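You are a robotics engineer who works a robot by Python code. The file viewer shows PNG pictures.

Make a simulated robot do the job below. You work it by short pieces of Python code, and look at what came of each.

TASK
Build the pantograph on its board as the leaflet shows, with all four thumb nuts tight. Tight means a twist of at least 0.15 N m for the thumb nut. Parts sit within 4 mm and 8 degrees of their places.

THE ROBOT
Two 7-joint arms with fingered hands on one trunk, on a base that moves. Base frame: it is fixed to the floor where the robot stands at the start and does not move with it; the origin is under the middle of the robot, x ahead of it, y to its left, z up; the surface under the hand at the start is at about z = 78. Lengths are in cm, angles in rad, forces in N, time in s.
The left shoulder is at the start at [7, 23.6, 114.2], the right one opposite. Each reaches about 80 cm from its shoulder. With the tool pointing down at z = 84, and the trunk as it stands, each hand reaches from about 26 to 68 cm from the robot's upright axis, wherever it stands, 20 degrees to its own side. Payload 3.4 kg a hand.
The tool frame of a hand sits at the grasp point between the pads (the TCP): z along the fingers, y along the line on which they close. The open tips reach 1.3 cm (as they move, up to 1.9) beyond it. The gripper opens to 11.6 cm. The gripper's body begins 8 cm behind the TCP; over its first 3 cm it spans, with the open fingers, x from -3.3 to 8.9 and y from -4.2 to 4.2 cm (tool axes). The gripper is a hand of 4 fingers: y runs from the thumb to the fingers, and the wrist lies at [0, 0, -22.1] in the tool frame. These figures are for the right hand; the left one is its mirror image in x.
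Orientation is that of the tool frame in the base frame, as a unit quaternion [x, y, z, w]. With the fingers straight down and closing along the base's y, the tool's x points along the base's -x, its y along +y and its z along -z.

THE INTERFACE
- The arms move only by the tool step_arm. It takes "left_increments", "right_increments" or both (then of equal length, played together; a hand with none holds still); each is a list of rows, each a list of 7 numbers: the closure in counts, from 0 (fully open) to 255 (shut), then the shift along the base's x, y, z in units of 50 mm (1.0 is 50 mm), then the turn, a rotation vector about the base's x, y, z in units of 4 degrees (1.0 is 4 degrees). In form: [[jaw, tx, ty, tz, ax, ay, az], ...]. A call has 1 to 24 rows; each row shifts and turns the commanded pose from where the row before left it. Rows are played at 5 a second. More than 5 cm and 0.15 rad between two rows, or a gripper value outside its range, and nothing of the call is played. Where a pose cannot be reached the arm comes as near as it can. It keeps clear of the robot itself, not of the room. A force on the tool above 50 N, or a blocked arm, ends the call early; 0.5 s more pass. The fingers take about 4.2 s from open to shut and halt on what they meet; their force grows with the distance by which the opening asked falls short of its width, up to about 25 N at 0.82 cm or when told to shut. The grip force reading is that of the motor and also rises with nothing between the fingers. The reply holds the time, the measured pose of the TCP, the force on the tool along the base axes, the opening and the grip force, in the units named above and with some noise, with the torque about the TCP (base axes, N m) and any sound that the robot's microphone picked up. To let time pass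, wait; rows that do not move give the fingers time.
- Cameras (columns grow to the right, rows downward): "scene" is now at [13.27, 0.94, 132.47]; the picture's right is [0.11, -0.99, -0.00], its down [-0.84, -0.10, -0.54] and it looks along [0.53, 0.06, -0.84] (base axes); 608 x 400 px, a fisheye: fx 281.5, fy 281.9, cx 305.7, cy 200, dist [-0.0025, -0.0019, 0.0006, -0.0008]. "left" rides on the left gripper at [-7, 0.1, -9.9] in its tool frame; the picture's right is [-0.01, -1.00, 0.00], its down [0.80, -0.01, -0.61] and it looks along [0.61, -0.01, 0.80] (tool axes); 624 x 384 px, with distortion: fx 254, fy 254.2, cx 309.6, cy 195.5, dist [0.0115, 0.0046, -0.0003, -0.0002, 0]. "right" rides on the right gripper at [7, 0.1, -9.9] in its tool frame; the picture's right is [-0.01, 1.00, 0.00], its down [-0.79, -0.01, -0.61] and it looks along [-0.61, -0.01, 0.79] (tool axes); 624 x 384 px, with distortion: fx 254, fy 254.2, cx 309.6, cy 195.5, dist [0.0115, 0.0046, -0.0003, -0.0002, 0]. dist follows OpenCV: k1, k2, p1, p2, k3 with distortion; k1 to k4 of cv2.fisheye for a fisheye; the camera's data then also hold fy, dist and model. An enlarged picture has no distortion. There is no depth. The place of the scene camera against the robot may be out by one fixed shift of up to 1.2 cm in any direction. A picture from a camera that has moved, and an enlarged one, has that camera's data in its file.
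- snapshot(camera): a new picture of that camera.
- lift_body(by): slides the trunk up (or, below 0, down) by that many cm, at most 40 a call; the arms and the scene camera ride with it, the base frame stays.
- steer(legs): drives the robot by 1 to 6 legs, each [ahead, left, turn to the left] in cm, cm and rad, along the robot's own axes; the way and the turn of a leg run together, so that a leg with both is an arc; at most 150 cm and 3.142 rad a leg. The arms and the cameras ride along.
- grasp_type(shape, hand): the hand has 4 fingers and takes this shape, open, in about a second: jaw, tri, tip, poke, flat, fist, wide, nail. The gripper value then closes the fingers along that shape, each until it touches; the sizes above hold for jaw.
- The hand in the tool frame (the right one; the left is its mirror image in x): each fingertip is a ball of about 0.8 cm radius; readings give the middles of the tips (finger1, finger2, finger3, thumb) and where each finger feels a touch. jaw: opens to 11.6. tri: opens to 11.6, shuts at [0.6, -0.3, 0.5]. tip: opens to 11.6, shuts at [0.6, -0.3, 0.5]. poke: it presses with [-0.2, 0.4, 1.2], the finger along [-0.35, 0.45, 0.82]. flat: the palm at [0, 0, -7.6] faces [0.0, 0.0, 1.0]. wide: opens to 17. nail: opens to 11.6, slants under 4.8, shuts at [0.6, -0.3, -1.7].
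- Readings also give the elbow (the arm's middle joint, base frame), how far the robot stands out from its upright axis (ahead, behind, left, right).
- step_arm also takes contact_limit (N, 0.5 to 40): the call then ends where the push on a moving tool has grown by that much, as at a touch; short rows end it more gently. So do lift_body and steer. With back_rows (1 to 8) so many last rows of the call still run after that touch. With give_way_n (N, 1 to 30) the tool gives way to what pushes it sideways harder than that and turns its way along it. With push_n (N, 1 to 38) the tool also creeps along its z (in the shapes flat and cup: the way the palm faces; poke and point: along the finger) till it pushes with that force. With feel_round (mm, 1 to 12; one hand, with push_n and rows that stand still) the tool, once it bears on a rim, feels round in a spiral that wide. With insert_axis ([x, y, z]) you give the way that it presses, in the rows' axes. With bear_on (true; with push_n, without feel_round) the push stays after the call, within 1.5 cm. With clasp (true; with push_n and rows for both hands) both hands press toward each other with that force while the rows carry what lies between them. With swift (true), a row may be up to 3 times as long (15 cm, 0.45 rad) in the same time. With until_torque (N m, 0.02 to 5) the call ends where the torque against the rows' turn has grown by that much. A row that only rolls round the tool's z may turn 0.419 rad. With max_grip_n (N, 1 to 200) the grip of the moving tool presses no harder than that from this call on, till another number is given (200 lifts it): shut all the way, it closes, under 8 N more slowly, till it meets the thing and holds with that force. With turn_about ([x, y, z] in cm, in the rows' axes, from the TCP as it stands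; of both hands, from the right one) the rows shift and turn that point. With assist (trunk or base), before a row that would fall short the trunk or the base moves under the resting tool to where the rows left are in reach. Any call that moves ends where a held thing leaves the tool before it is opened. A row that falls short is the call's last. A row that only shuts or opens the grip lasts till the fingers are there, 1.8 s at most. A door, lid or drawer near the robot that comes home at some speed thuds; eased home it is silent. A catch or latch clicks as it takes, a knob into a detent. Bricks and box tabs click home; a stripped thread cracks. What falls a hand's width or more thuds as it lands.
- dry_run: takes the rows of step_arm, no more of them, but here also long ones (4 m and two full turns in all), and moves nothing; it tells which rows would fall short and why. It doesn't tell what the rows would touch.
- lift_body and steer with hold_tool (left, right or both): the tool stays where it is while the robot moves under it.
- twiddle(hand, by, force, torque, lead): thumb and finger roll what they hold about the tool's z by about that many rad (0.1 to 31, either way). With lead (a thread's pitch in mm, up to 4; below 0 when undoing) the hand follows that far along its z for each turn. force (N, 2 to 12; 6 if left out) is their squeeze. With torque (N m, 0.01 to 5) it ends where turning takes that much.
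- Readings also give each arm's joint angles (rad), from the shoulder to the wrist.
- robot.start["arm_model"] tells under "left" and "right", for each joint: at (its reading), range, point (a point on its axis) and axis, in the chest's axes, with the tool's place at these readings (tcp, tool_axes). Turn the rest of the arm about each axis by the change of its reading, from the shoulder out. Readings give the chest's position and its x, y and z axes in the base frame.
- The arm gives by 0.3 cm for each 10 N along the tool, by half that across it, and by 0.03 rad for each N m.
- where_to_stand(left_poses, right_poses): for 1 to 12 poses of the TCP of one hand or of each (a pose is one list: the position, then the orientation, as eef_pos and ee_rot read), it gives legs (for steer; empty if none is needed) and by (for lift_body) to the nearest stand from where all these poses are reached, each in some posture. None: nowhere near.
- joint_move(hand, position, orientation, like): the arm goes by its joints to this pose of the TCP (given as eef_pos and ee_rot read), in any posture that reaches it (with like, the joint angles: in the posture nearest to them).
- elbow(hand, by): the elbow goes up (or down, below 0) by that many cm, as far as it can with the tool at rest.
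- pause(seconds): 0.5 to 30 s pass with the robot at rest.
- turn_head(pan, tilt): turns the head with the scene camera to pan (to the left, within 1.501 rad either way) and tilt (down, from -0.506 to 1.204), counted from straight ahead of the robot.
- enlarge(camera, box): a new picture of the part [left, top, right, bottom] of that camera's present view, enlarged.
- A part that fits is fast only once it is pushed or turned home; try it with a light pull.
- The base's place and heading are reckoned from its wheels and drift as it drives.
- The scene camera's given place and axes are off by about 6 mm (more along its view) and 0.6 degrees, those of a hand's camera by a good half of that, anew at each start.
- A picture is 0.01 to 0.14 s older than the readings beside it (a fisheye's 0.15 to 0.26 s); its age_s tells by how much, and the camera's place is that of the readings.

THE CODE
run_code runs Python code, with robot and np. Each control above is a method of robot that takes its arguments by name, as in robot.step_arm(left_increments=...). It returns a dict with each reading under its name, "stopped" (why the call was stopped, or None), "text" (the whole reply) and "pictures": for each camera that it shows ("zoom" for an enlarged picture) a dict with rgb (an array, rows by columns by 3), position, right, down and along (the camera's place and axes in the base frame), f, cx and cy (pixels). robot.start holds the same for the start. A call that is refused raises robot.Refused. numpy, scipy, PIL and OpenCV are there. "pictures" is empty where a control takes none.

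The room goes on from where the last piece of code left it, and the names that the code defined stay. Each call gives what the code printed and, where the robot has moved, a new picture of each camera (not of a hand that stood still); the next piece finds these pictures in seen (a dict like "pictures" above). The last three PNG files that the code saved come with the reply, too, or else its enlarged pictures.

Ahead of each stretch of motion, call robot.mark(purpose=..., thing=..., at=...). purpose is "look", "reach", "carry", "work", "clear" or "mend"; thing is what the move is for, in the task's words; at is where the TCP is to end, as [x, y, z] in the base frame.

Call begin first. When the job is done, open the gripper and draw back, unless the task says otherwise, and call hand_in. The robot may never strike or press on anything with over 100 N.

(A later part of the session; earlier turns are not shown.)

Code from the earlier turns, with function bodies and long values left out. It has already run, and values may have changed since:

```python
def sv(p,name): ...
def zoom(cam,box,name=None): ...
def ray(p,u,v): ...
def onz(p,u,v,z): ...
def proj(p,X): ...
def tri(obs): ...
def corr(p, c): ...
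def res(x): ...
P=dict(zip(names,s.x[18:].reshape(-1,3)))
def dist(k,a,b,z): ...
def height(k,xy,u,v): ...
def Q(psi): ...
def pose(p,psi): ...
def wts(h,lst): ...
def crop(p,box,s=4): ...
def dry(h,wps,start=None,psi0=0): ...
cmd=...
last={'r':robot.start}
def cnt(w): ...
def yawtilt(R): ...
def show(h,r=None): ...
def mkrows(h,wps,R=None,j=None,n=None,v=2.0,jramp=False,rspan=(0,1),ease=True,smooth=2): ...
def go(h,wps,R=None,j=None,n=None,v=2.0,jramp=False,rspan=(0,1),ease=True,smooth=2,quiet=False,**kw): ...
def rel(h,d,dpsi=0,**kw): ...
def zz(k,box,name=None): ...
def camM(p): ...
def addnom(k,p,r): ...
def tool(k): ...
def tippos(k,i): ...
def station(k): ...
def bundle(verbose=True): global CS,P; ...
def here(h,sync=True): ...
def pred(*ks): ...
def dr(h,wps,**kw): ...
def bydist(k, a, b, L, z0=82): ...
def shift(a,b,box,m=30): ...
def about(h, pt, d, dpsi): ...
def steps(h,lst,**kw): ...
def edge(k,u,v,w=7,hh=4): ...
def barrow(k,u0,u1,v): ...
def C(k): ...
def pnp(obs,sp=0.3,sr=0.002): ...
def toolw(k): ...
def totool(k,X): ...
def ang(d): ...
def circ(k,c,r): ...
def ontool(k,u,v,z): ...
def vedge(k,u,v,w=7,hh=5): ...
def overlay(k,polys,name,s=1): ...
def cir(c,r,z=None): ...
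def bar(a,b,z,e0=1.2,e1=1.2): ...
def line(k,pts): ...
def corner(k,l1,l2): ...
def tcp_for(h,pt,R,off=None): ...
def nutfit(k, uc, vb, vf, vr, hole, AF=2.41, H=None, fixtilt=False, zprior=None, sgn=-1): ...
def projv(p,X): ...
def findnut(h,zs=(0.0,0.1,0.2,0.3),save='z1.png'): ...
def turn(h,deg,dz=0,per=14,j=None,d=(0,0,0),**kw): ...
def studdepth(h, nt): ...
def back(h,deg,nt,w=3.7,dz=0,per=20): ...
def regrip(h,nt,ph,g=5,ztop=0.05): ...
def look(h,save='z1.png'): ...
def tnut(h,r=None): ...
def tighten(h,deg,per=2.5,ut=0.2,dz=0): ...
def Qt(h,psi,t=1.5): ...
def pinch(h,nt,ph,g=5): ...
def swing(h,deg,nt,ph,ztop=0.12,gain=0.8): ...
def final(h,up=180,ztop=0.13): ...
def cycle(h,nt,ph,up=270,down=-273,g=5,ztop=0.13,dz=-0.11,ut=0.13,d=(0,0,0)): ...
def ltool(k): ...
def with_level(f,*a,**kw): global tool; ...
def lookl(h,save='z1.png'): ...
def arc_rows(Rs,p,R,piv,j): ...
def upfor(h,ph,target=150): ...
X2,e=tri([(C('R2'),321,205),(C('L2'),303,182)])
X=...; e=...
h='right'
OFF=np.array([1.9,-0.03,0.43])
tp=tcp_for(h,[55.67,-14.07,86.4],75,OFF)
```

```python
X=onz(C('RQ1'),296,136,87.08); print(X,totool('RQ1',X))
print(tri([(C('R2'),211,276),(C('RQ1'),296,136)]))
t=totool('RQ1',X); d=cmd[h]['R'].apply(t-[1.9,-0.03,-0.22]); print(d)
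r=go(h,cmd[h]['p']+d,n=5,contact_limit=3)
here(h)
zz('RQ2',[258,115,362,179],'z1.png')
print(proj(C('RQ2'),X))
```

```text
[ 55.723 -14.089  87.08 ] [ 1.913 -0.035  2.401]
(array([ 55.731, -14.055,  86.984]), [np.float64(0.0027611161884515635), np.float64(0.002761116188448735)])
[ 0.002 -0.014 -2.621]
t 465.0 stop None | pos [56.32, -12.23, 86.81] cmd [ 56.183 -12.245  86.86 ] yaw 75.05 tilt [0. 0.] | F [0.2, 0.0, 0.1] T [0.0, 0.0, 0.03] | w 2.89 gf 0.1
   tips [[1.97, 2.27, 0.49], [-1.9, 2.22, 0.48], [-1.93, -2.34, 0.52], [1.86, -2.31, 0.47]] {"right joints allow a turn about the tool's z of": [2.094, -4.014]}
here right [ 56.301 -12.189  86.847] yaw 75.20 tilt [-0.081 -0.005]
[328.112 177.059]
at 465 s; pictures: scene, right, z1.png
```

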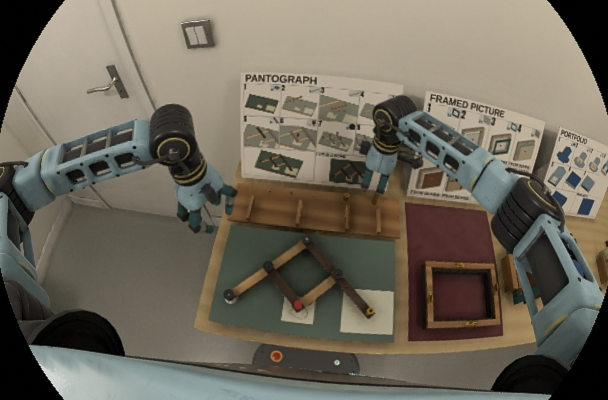

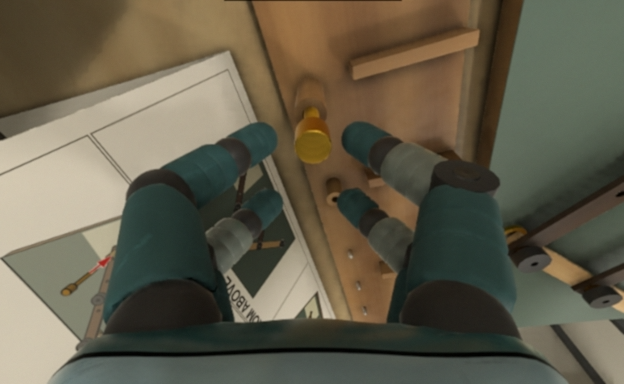

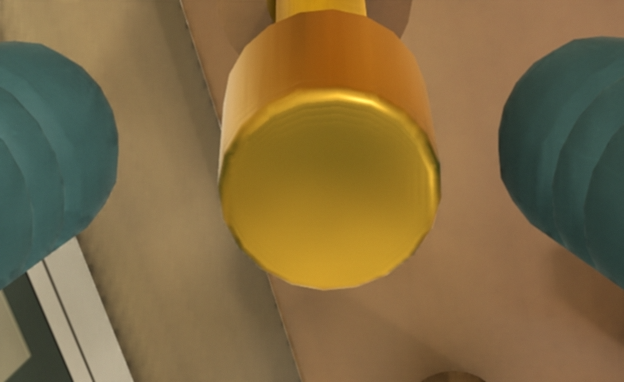

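```python
print(bydist('RQ2',(218,188),(441,188),1.6,87),bydist('RQ1',(247,134),(347,134),1.6,87))
for z in (87.0,87.08,87.2):
    X=onz(C('RQ2'),330,188,z); print(X,totool('RQ2',X))
print(last['r']['right_fingertips'])
p,R=toolw('RQ2')
for tpt in ([1.97,2.27,0.49],[1.86,-2.31,0.47],[1.9,-0.02,0.45]): print(proj(C('RQ2'),p+R.apply(tpt)))
```

```text
87.12722642934675 87.11213401553356
[ 55.741 -13.962  87.   ] [ 1.858  0.089 -0.152]
[ 55.731 -14.001  87.08 ] [ 1.897  0.088 -0.232]
[ 55.718 -14.059  87.2  ] [ 1.957  0.086 -0.352]
[[1.97, 2.27, 0.49], [-1.9, 2.22, 0.48], [-1.93, -2.34, 0.52], [1.86, -2.31, 0.47]]
[617.808 134.318]
[ 13.183 152.534]
[314.7   147.001]
at 465 s; pictures: none, as the robot has not moved
```

```python
r=steps(h,[([0,0,0],0,255),([0,0,0],)],max_grip_n=6)
for i in range(3):
    if r['right_grasp_force']>4: break
    r=steps(h,[([0,0,0],),([0,0,0],)])
here(h)
zz('RQ3',[240,80,390,200],'z1.png')
zz('LQ3',[510,228,624,330],'z2.png')
```

```text
t 466.9 stop None | pos [56.31, -12.22, 86.81] cmd [ 56.301 -12.189  86.847] yaw 75.05 tilt [0. 0.] | F [0.1, 0.1, -0.4] T [0.03, 0.02, 0.05] | w 0.75 gf 6.6
   tips [[1.93, 1.36, 0.42], [-1.93, 0.59, 0.52], [-1.88, -0.63, 0.45], [1.89, -1.33, 0.47]] {'left_mean force': [-0.23, 0.05, 0.01], 'right_mean force': [-0.1, 0.06, 0.08], 'right_touch': [[1.77, 0.82, 0.55], None, None, [1.89, -0.75, 0.48]], "right joints allow a turn about the tool's z of": [2.094, -4.014]}
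here right [ 56.289 -12.178  86.849] yaw 75.18 tilt [-0.046  0.001]
at 467 s; pictures: scene, right, z1.png, z2.png
```

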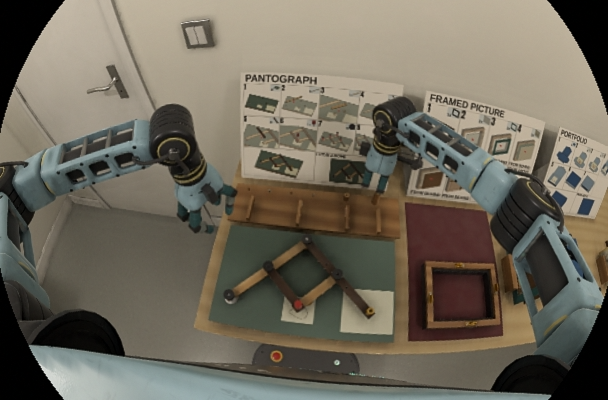

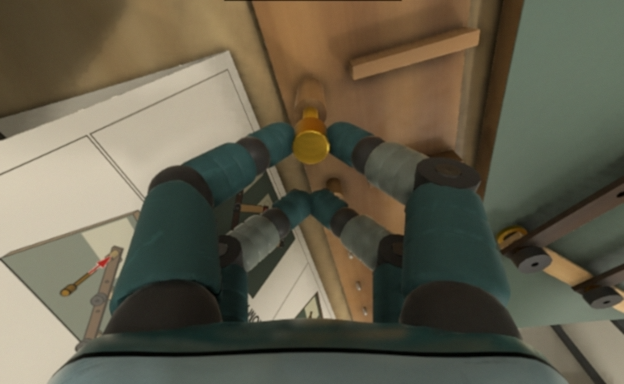

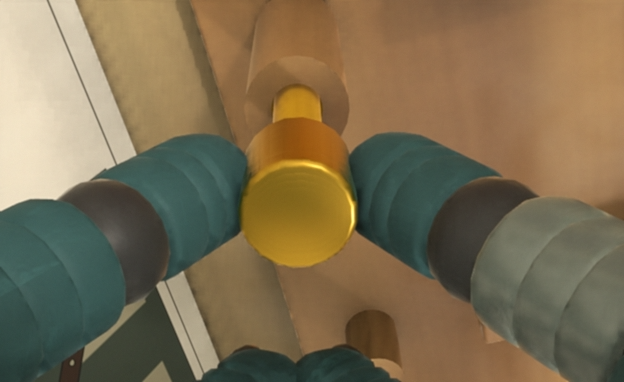

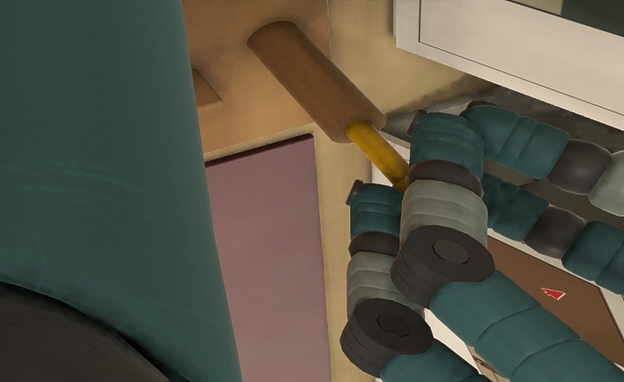

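```python
ts=tcp_for(h,[25.0,-12.18,87.0],75,OFF)
robot.mark(purpose='carry',thing='pencil',at=ts.tolist())
r=go(h,cmd[h]['p']+[-0.05,0,6.8],n=9)
here(h)
zz('RQ4',[250,70,370,190],'z1.png')
zz('LQ4',[510,228,624,384],'z2.png')
zz('SQ4',[345,140,412,215],'z3.png')
```

```text
t 469.0 stop None | pos [56.13, -12.24, 93.69] cmd [ 56.239 -12.178  93.649] yaw 75.05 tilt [ 0.161 -0.021] | F [-0.2, 0.5, -0.1] T [-0.01, 0.02, -0.01] | w 0.72 gf 5.8
   tips [[1.85, 1.39, 0.4], [-1.93, 0.59, 0.52], [-1.88, -0.63, 0.45], [1.89, -1.33, 0.47]] {'right_touch': [[1.78, 0.77, 0.45], None, None, [1.89, -0.65, 0.44]], "right joints allow a turn about the tool's z of": [2.094, -4.014]}
here right [ 56.163 -12.196  93.558] yaw 75.16 tilt [-0.04  -0.094]
at 469 s; pictures: scene, right, z1.png, z2.png, z3.png
```

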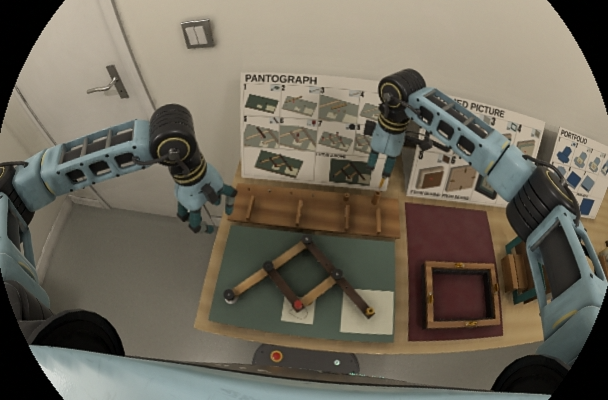

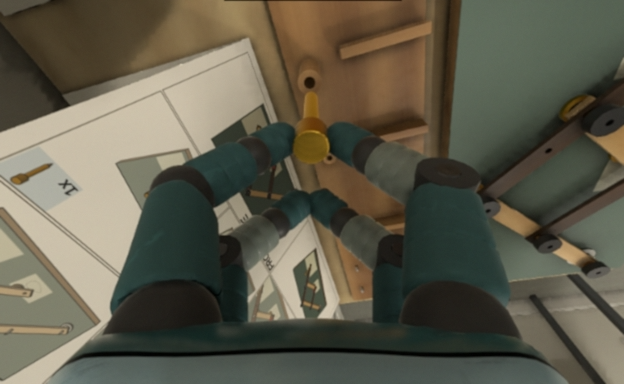

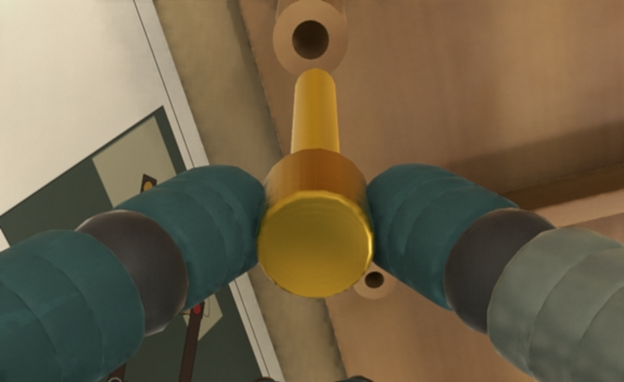

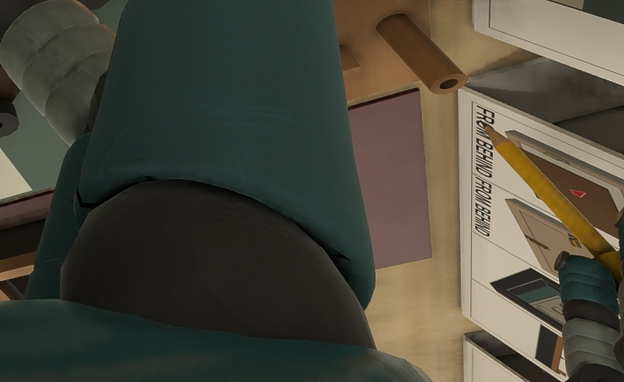

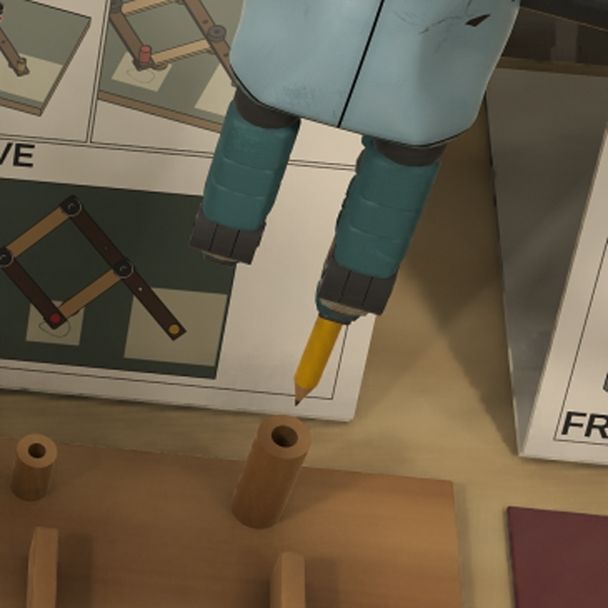

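```python
X,e=tri([(C('SQ4'),297,405),(C('LQ4'),483,123)]); print('tip',X,e,totool('RQ4',X))
Xh,e=tri([(C('SQ4'),285,437),(C('LQ4'),450,83)]); print('holder',Xh,e, onz(C('RQ4'),310.5,38.5,83.3))
Xc=ontool('RQ4',316,243,-0.27); print('cap',Xc,totool('RQ4',Xc))
p,R=toolw('RQ4')
for z in (6.5,7,7.5):
    Xe=ontool('RQ4',316,68.5,z); print('shaft end edge',totool('RQ4',Xe))
```

```text
tip [ 55.51  -13.921  85.652] [np.float64(0.2158660467356843), np.float64(0.2158660467356964)] [1.821 0.187 7.909]
holder [ 55.828 -14.086  83.13 ] [np.float64(0.10111917706022773), np.float64(0.1011191770602121)] [ 55.695 -14.147  83.3  ]
cap [ 55.661 -14.046  93.831] [ 1.917  0.011 -0.27 ]
shaft end edge [2.327 0.056 6.5  ]
shaft end edge [2.191 0.059 7.   ]
shaft end edge [2.056 0.062 7.5  ]
at 469 s; pictures: none, as the robot has not moved
```

```python
TIP=np.array([1.8,0.06,7.88])
th=tcp_for(h,[25.0,-12.18,85.0],75,TIP); print(th)
robot.mark(purpose='carry',thing='pencil',at=(th-[0,0,5]).tolist())
p=cmd[h]['p']
r=go(h,[(p+th)/2+[0,0,1.8],th+[2,0,0.9],th],R=Q(75),n=20)
here(h)
zz('RS1',[258,60,362,170],'z1.png')
zz('LS1',[300,290,404,354],'z2.png')
zz('SS1',[335,270,402,337],'z3.png')
pred('RS1','LS1','SS1')
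```

```text
[ 25.524 -10.457  92.88 ]
t 473.5 stop None | pos [25.47, -10.43, 92.91] cmd [ 25.524 -10.457  92.88 ] yaw 74.63 tilt [ 0.23  -0.113] | F [0.3, -0.1, 0.0] T [0.03, 0.01, -0.02] | w 0.72 gf 5.9
   tips [[1.85, 1.39, 0.4], [-1.93, 0.59, 0.52], [-1.88, -0.63, 0.45], [1.89, -1.33, 0.47]] {'right_touch': [[1.8, 0.76, 0.45], None, None, [1.96, -0.73, 0.48]], "right joints allow a turn about the tool's z of": [1.396, -5.061]}
here right [ 25.513 -10.413  92.833] yaw 74.66 tilt [0.03  0.017]
RS1 {'Q1': [176.0, 319.0], 'Q2': [530.0, 230.0], 'k3': [171.0, 325.0], 'slv': [314.0, 101.0]}
LS1 {'slv': [288.0, 172.0], 'Q3': [232.0, 169.0], 'Q4': [523.0, 86.0]}
SS1 {'r2': [30.0, 60.0], 'Q1': [85.0, 143.0], 'Q2': [70.0, 514.0], 'sB1': [36.0, 36.0], 'sB1L': [39.0, 35.0], 'k3': [118.0, 142.0], 'slv': [307.0, 341.0], 'Q3': [507.0, 573.0], 'Q4': [485.0, 191.0]}
at 473 s; pictures: scene, right, z1.png, z2.png, z3.png
```

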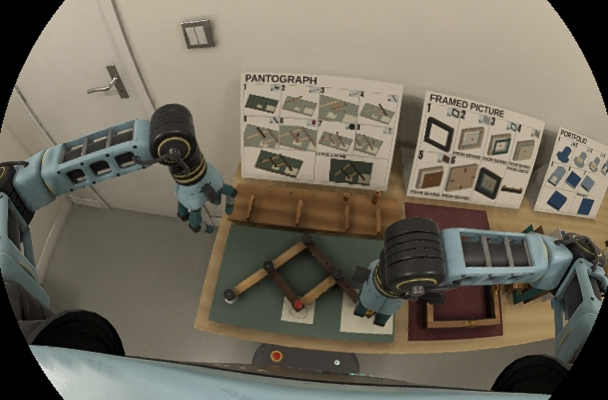

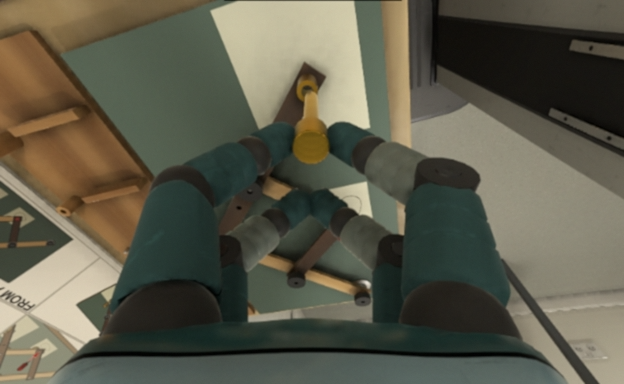

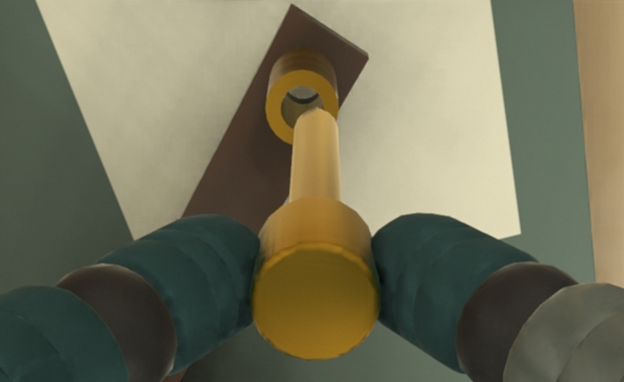

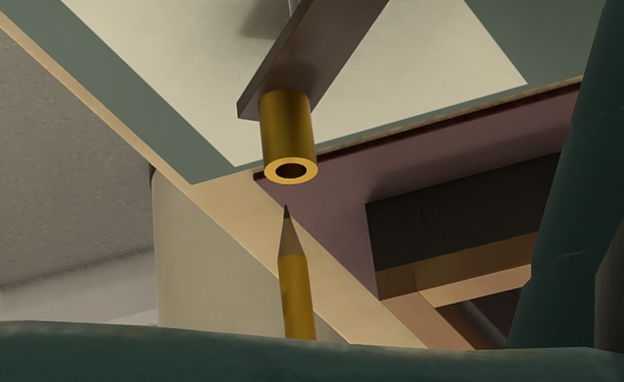

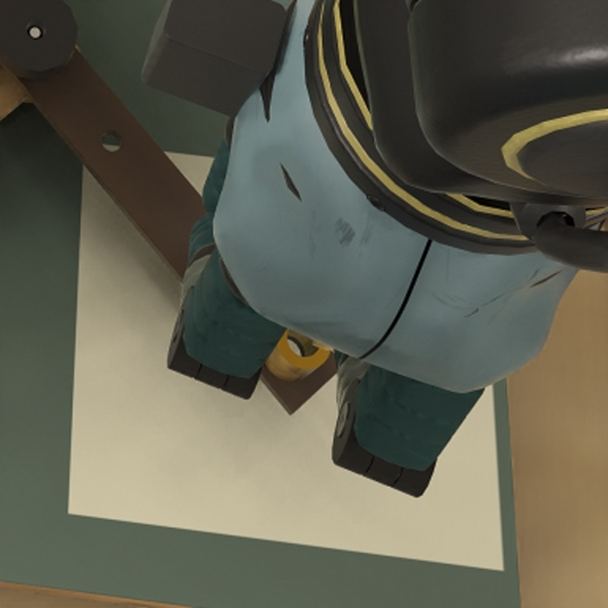

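```python
zz('RS2',[280,68,340,108],'z1.png')
pnp([('RS1','slv',302,106),('RS1','Q2',520.5,234)],0.3)
pnp([('LS1','slv',291,170.5),('LS1','Q3',235,166.5),('LS1','Q4',527,84)],0.3)
X,e=tri([(C('RS1'),318,108),(C('LS1'),286.5,204)]); print('tip',X,e,totool('RS1',X))
Xs,e=tri([(C('RS1'),302,106),(C('LS1'),291,170.5)]); print('sleeve',Xs,e, X-Xs)
Xc=ontool('RS1',316,301,-0.27); print('cap',Xc,totool('RS1',Xc))
print(proj(C('RS2'),X),proj(C('RS2'),Xs))
```

```text
pnp RS world shift [-0.261 -0.    -0.092] rot deg [-0.012  0.013  0.017] res [ 0.   0.2  0.  -0.2]
pnp LS world shift [-0.087 -0.002 -0.007] rot deg [-0.025  0.035 -0.026] res [ 0.3 -0.5 -0.3  0.6 -0.1  0. ]
tip [ 24.66  -12.287  84.785] [np.float64(0.024884675695903448), np.float64(0.024884675695904482)] [1.962 0.074 7.953]
sleeve [ 24.99  -12.186  83.965] [np.float64(0.005520308539038252), np.float64(0.005520308539034743)] [-0.33  -0.101  0.82 ]
cap [ 24.737 -12.249  93.008] [ 1.904  0.008 -0.27 ]
[325.678 221.599] [285.778 216.627]
at 473 s; pictures: z1.png
```

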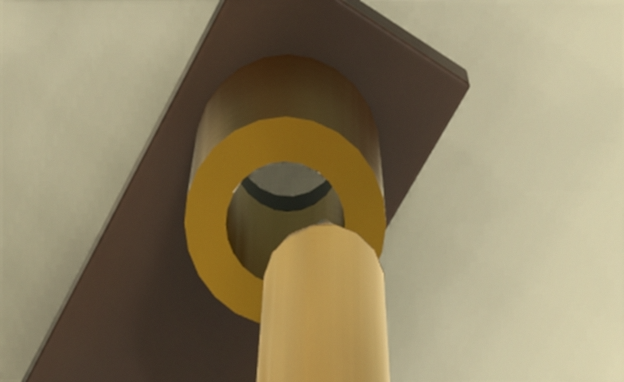

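```python
r=steps(h,[([0.2,0.05,-0.15],),([0.12,0.03,-0.3],),([0,0,-0.35],),([0,0,-0.25],)],contact_limit=2)
here(h,sync=False)
zz('RT1',[280,68,340,108],'z1.png')
zz('LT1',[300,290,404,354],'z2.png')
```

```text
t 474.6 stop None | pos [25.82, -10.32, 91.96] cmd [ 25.833 -10.333  91.783] yaw 74.63 tilt [ 0.23  -0.113] | F [0.4, 0.5, -0.9] T [0.02, -0.02, 0.01] | w 0.72 gf 5.8
   tips [[1.85, 1.39, 0.4], [-1.93, 0.59, 0.52], [-1.88, -0.63, 0.45], [1.89, -1.33, 0.47]] {'right_touch': [[1.79, 0.8, 0.47], None, None, [1.93, -0.68, 0.45]], "right joints allow a turn about the tool's z of": [1.396, -5.236]}
here right [ 25.74  -10.526  91.793] yaw 74.55 tilt [ 0.104 -0.093]
at 475 s; pictures: scene, right, z1.png, z2.png
```

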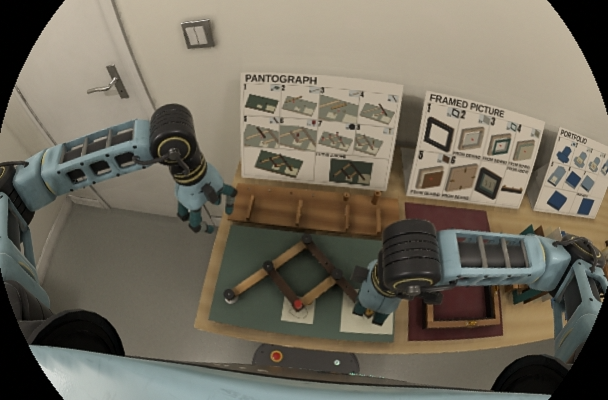

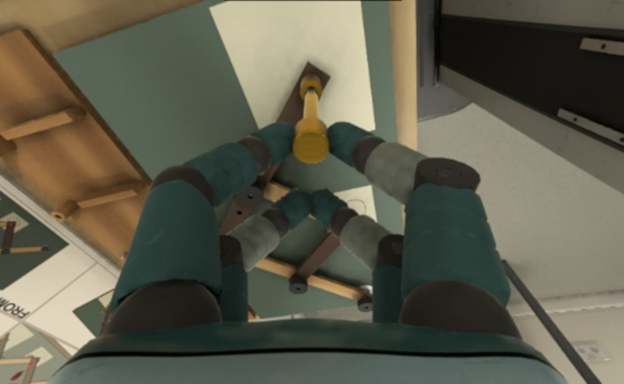

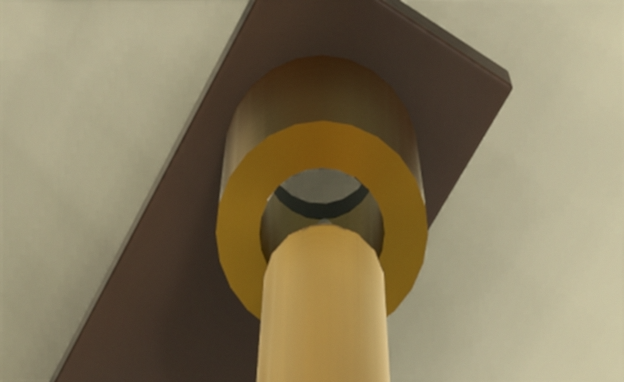

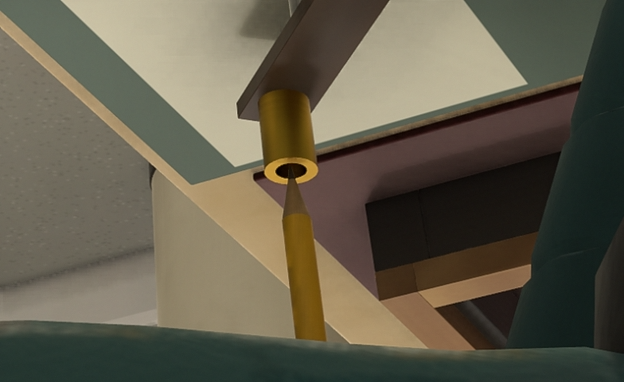

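```python
r=steps(h,[([0,0,-0.22],)]*7+[([0,0,-0.3],)]*6,contact_limit=2)
here(h,sync=False)
zz('RU1',[258,70,362,180],'z1.png')
zz('LU1',[296,272,400,345],'z2.png')
```

```text
t 477.6 stop None | pos [25.89, -10.42, 88.66] cmd [ 25.833 -10.333  88.443] yaw 74.63 tilt [ 0.23  -0.113] | F [-1.0, -0.2, 0.2] T [-0.01, -0.02, -0.05] | w 0.72 gf 6.2
   tips [[1.85, 1.39, 0.4], [-1.93, 0.59, 0.52], [-1.88, -0.63, 0.45], [1.89, -1.33, 0.47]] {'right_touch': [[1.73, 0.73, 0.53], None, None, [1.96, -0.69, 0.51]], "right joints allow a turn about the tool's z of": [1.745, -5.411]}
here right [ 25.804 -10.312  88.631] yaw 74.68 tilt [ 0.165 -0.04 ]
at 478 s; pictures: scene, right, z1.png, z2.png
```

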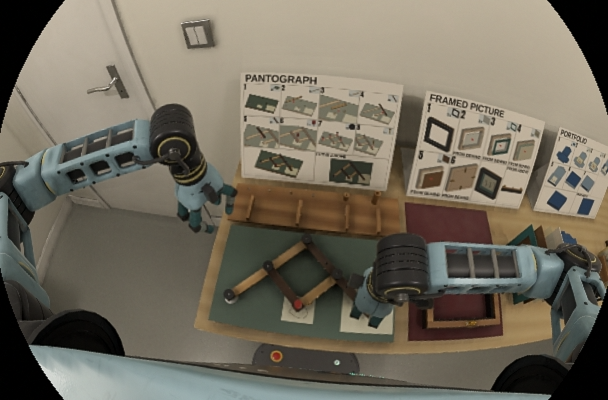

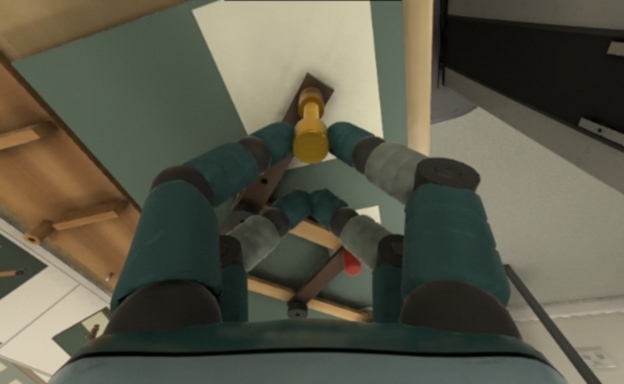

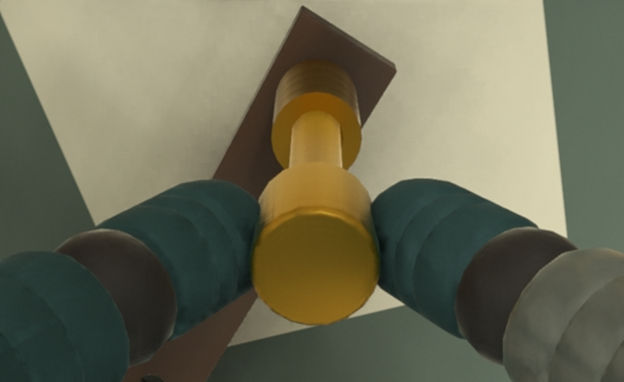

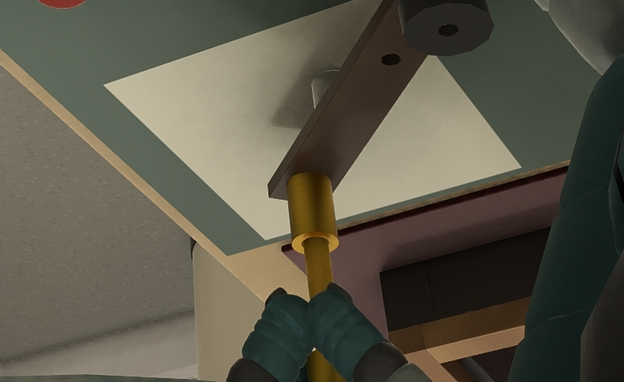

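```python
r=steps(h,[([0,0,-0.15],)]*2+[([0,0,-0.08],)]*6+[([0,0,0],)]*2,contact_limit=1.5)
here(h,sync=False)
zz('RV1',[258,70,362,180],'z1.png')
zz('LV1',[296,272,400,345],'z2.png')
```

```text
t 480.0 stop stopped in row 7 (right hand): the force on the tool changed by as much as was asked; the commanded pose now lies on the row's line, as far along as the tool got | pos [25.92, -10.24, 88.17] cmd [ 25.833 -10.333  87.663] yaw 74.63 tilt [ 0.23  -0.113] | F [0.6, -0.4, 0.0] T [0.01, -0.01, 0.0] | w 0.72 gf 5.9
   tips [[1.85, 1.39, 0.4], [-1.93, 0.59, 0.52], [-1.88, -0.63, 0.45], [1.89, -1.33, 0.47]] {'right_touch': [[1.73, 0.7, 0.53], None, None, [1.89, -0.63, 0.54]], "right joints allow a turn about the tool's z of": [1.745, -5.411], 'stopped in row 7 (right hand)': "the force on the tool changed by as much as was asked; the commanded pose now lies on the row's line, as far along as the tool got"}
here right [ 25.684 -10.351  88.11 ] yaw 74.66 tilt [ 0.091 -0.028]
at 480 s; pictures: scene, right, z1.png, z2.png
```

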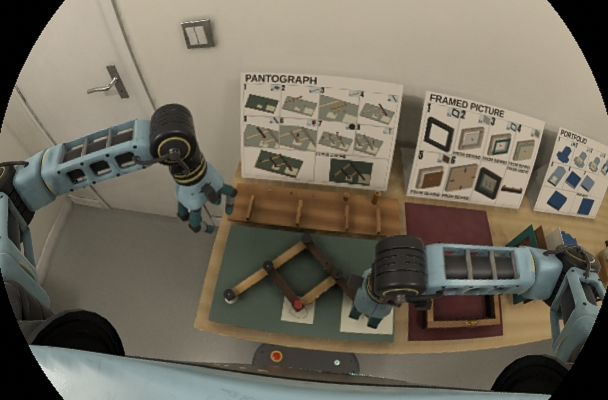

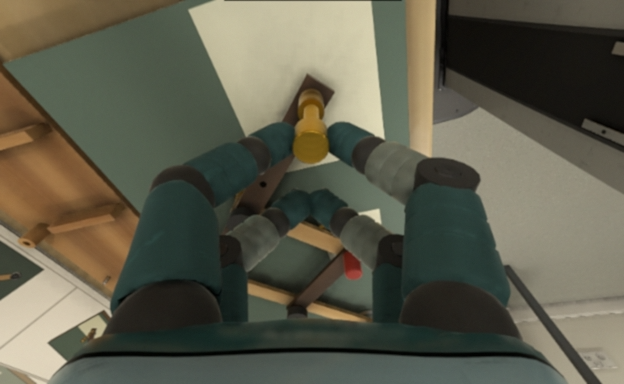

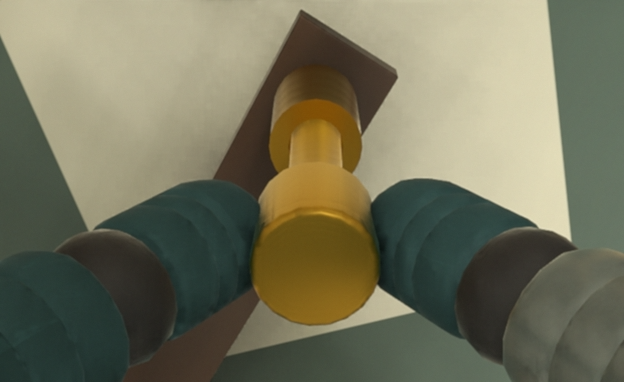

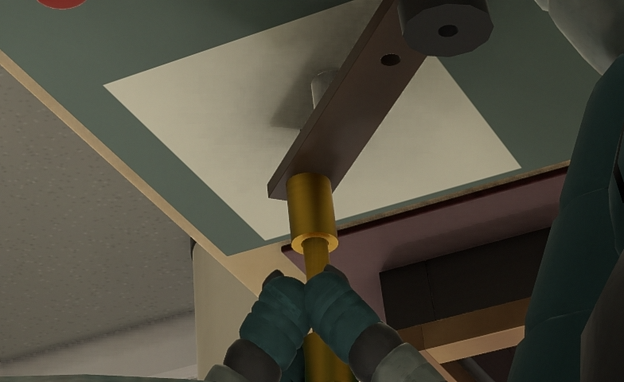

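```python
here(h)
robot.mark(purpose='clear',thing='pencil',at=[33,-26,98])
steps(h,[([0,0,0],0,cnt(3.0))])
zz('RW1',[258,70,362,180],'z1.png')
print(last['r'].get('right_touch'))
if last['r']['right_grip_width']>2.6:
    p=cmd[h]['p'].copy()
    r=go(h,[p+[0,0,3.5],p+[0.8,-1.5,6.5],[33,-26,98]],n=14)
zz('SW1',[200,180,420,350],'z2.png')
zz('LW1',[296,272,400,352],'z3.png')
```

```text
here right [ 25.684 -10.351  88.11 ] yaw 74.66 tilt [ 0.091 -0.028]
t 481.1 stop None | pos [25.82, -10.41, 88.07] cmd [ 25.684 -10.351  88.11 ] yaw 74.63 tilt [ 0.23  -0.113] | F [0.3, -1.0, -0.7] T [-0.02, -0.01, -0.03] | w 2.98 gf 0.0
   tips [[1.98, 2.3, 0.49], [-1.91, 2.33, 0.48], [-1.9, -2.26, 0.37], [1.97, -2.25, 0.58]] {'left_mean force': [0.04, 0.36, 0.07], 'right_mean force': [-0.1, 0.15, 0.01], "right joints allow a turn about the tool's z of": [1.745, -5.411]}
None
t 484.3 stop None | pos [33.25, -25.94, 98.09] cmd [ 33. -26.  98.] yaw 74.63 tilt [ 0.161 -0.022] | F [-0.1, 0.5, 0.0] T [0.03, -0.01, -0.03] | w 3.0 gf 0.0
   tips [[1.98, 2.3, 0.49], [-1.91, 2.33, 0.48], [-1.87, -2.32, 0.4], [1.97, -2.25, 0.58]] {"right joints allow a turn about the tool's z of": [1.745, -4.189]}
at 484 s; pictures: scene, right, z1.png, z2.png, z3.png
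```

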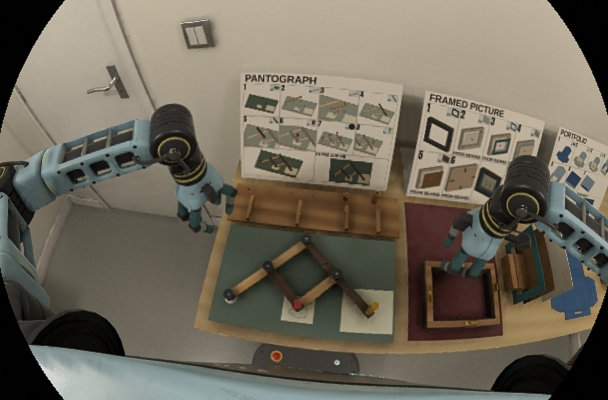

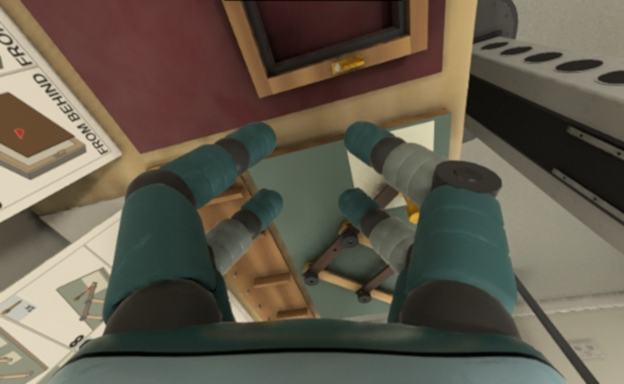

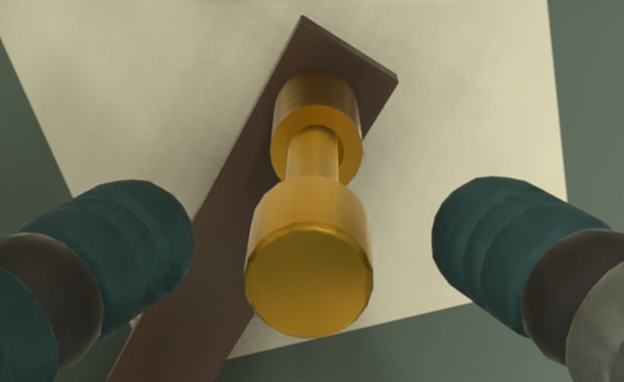

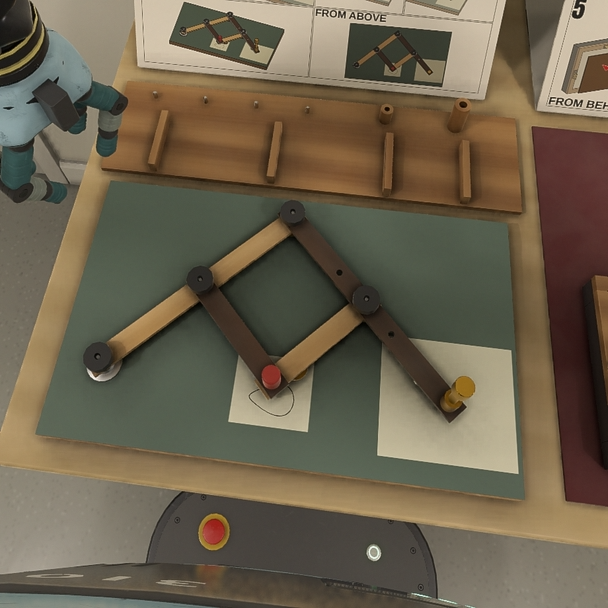

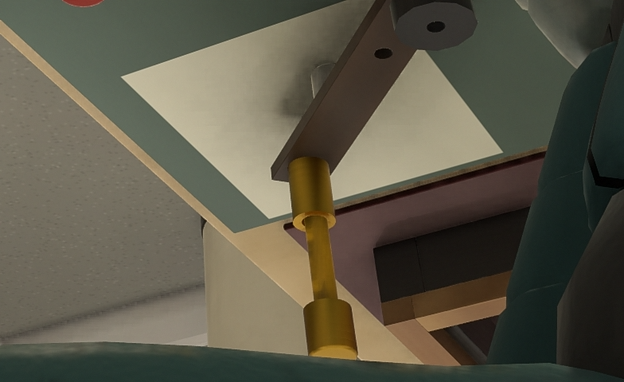

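```python
zz('SX1',[235,65,408,195],'z1.png')
zz('SX2',[255,228,345,318],'z2.png')
zz('LX1',[220,165,430,300],'z3.png')
pnp([('SW1','Q2',377,455),('SW1','Q3',518,473),('SW1','Q4',511,350)],0.3)
pnp([('LW1','Q2',121,76.5),('LW1','Q3',269,218),('LW1','Q4',503,152.5)],0.3)
print('cap top',tri([(C('SW1'),465,386),(C('LW1'),332.5,352)]))
```

```text
pnp SW world shift [-0.054 -0.073  0.066] rot deg [-0.014  0.007 -0.025] res [-0.3 -0.5  0.2  0.4  0.2  0.1]
pnp LW world shift [-0.062 -0.045 -0.084] rot deg [-0.013  0.015 -0.021] res [ 0.3 -0.3 -0.1  0.6 -0.3 -0.2]
cap top (array([ 25.137, -12.185,  88.315]), [np.float64(0.031255037733778177), np.float64(0.03125503773377519)])
at 484 s; pictures: z1.png, z2.png, z3.png
```

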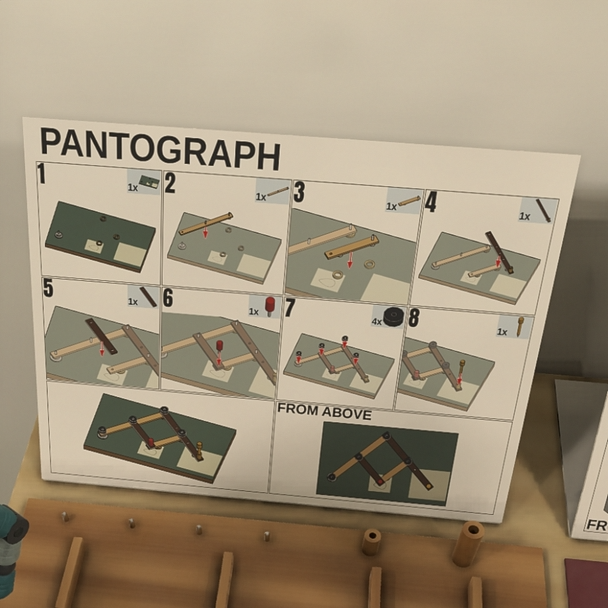

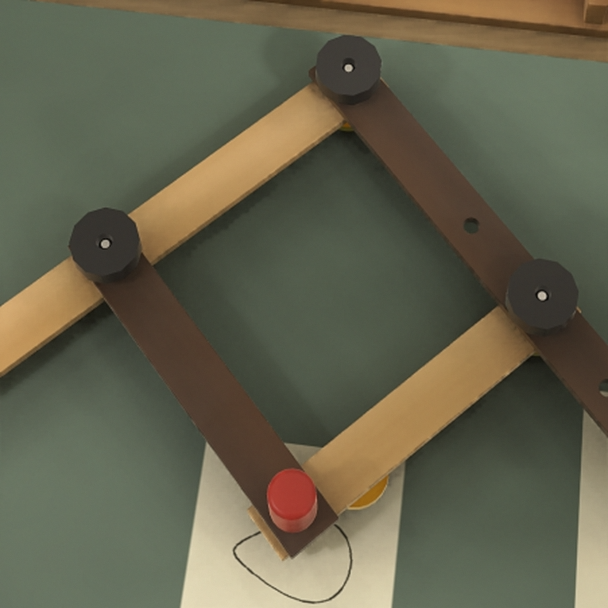

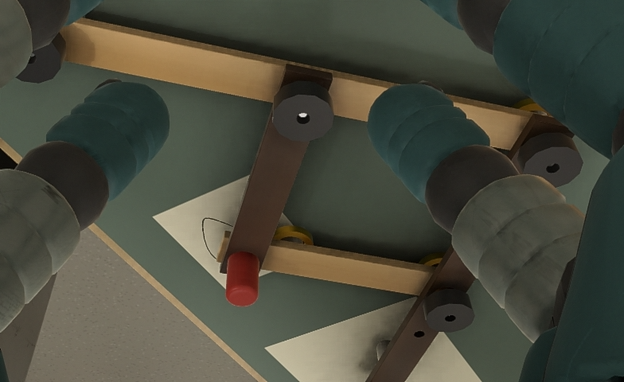

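```python
pnp([('LX1','Q2',265,347),('LX1','q3',152.5,217)],0.3)
pnp([('SX2','q2',205,438)],0.3) if False else None
for n,a,b in [('A1',(104.5,241),(302.5,118)),('A2',(348.5,66),(553,168)),('B1',(542.5,294),(450,318.5)),('red',(291.5,492),(242,297))]:
    print(n,tri([(C('SX2'),*a),(C('LX1'),*b)]))
zz('SY1',[248,140,312,190],'z1.png')
zz('SY2',[208,268,268,328],'z2.png')
zz('SY3',[335,272,402,339],'z3.png')
```

```text
pnp LX world shift [-0.034  0.028 -0.   ] rot deg [-0.007  0.003 -0.016] res [-0.2  0.2  0.2 -0.2]
A1 (array([33.151, 11.053, 83.381]), [np.float64(0.020487258836736327), np.float64(0.02048725883673506)])
A2 (array([40.873,  3.137, 83.391]), [np.float64(0.040846480359156515), np.float64(0.04084648035916336)])
B1 (array([32.941, -4.504, 83.448]), [np.float64(0.02513912339982225), np.float64(0.025139123399822445)])
red (array([25.292,  3.358, 84.182]), [np.float64(0.008348990454829612), np.float64(0.008348990454828583)])
at 484 s; pictures: z1.png, z2.png, z3.png
```

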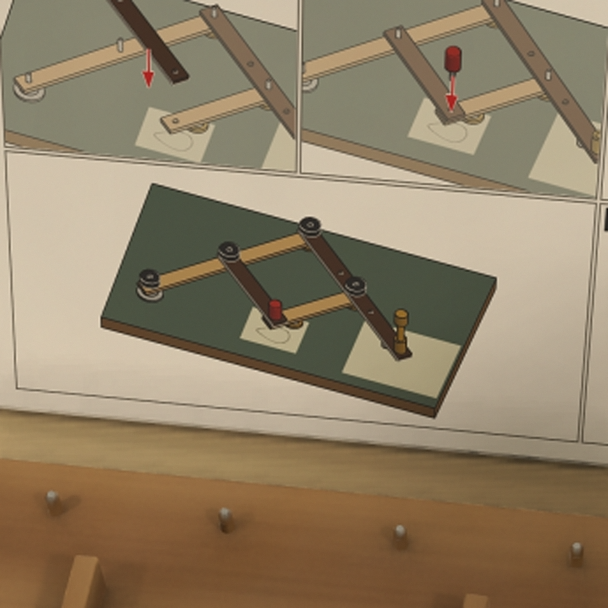

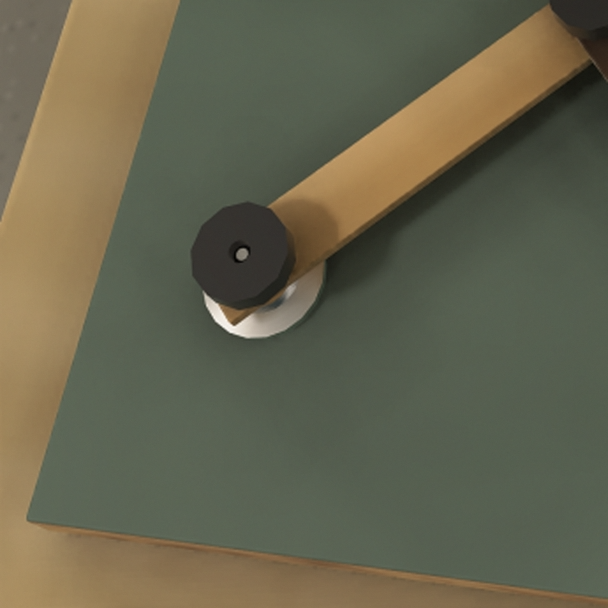

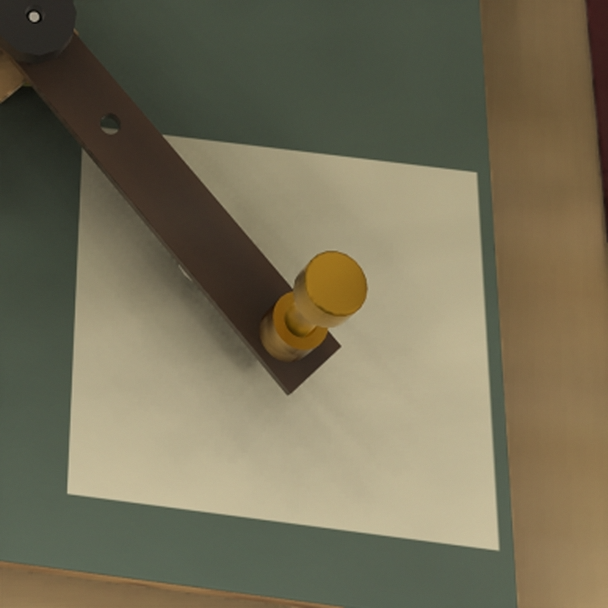

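```python
zz('LX2',[265,235,335,280],'z1.png')
zz('SX3',[278,285,318,325],'z2.png')
for k in ('LX2','SX3'):
    print(k,[proj(C(k),[25.2,3.25,z]).round(0).tolist() for z in (81.87,83.87,84.2)])
pred('LX2','SX3')
```

```text
LX2 [[318.0, 188.0], [314.0, 285.0], [313.0, 302.0]]
SX3 [[310.0, 304.0], [308.0, 288.0], [308.0, 285.0]]
LX2 {'r3': [458.0, 141.0], 'q1': [542.0, 164.0], 'q3': [46.0, 56.0], 'q4': [267.0, 271.0], 'hB0': [317.0, 169.0], 'hD1': [315.0, 185.0], 'redtop': [311.0, 291.0]}
SX3 {'r3': [386.0, 255.0], 'q1': [453.0, 236.0], 'q2': [195.0, 204.0], 'q3': [158.0, 445.0], 'q4': [431.0, 480.0], 'hB0': [313.0, 312.0], 'hD1': [309.0, 307.0], 'redtop': [312.0, 294.0]}
at 484 s; pictures: z1.png, z2.png
```

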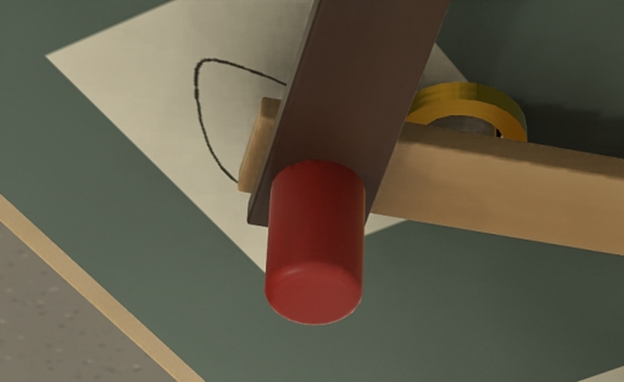

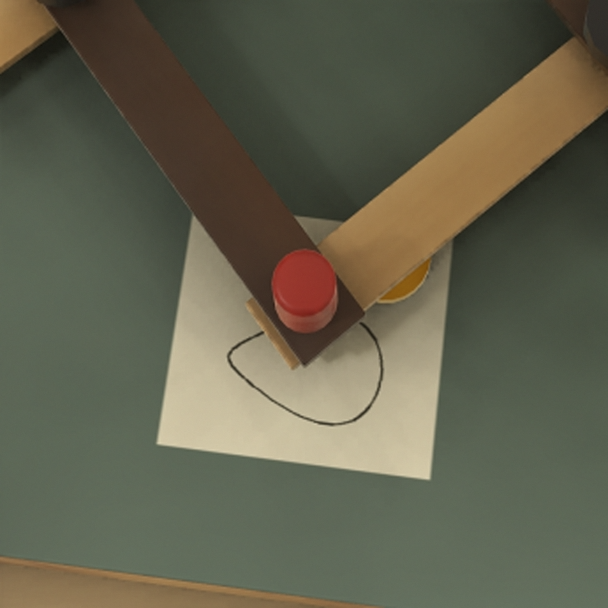

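Request:
hand_in()

```text
Handed in.
```

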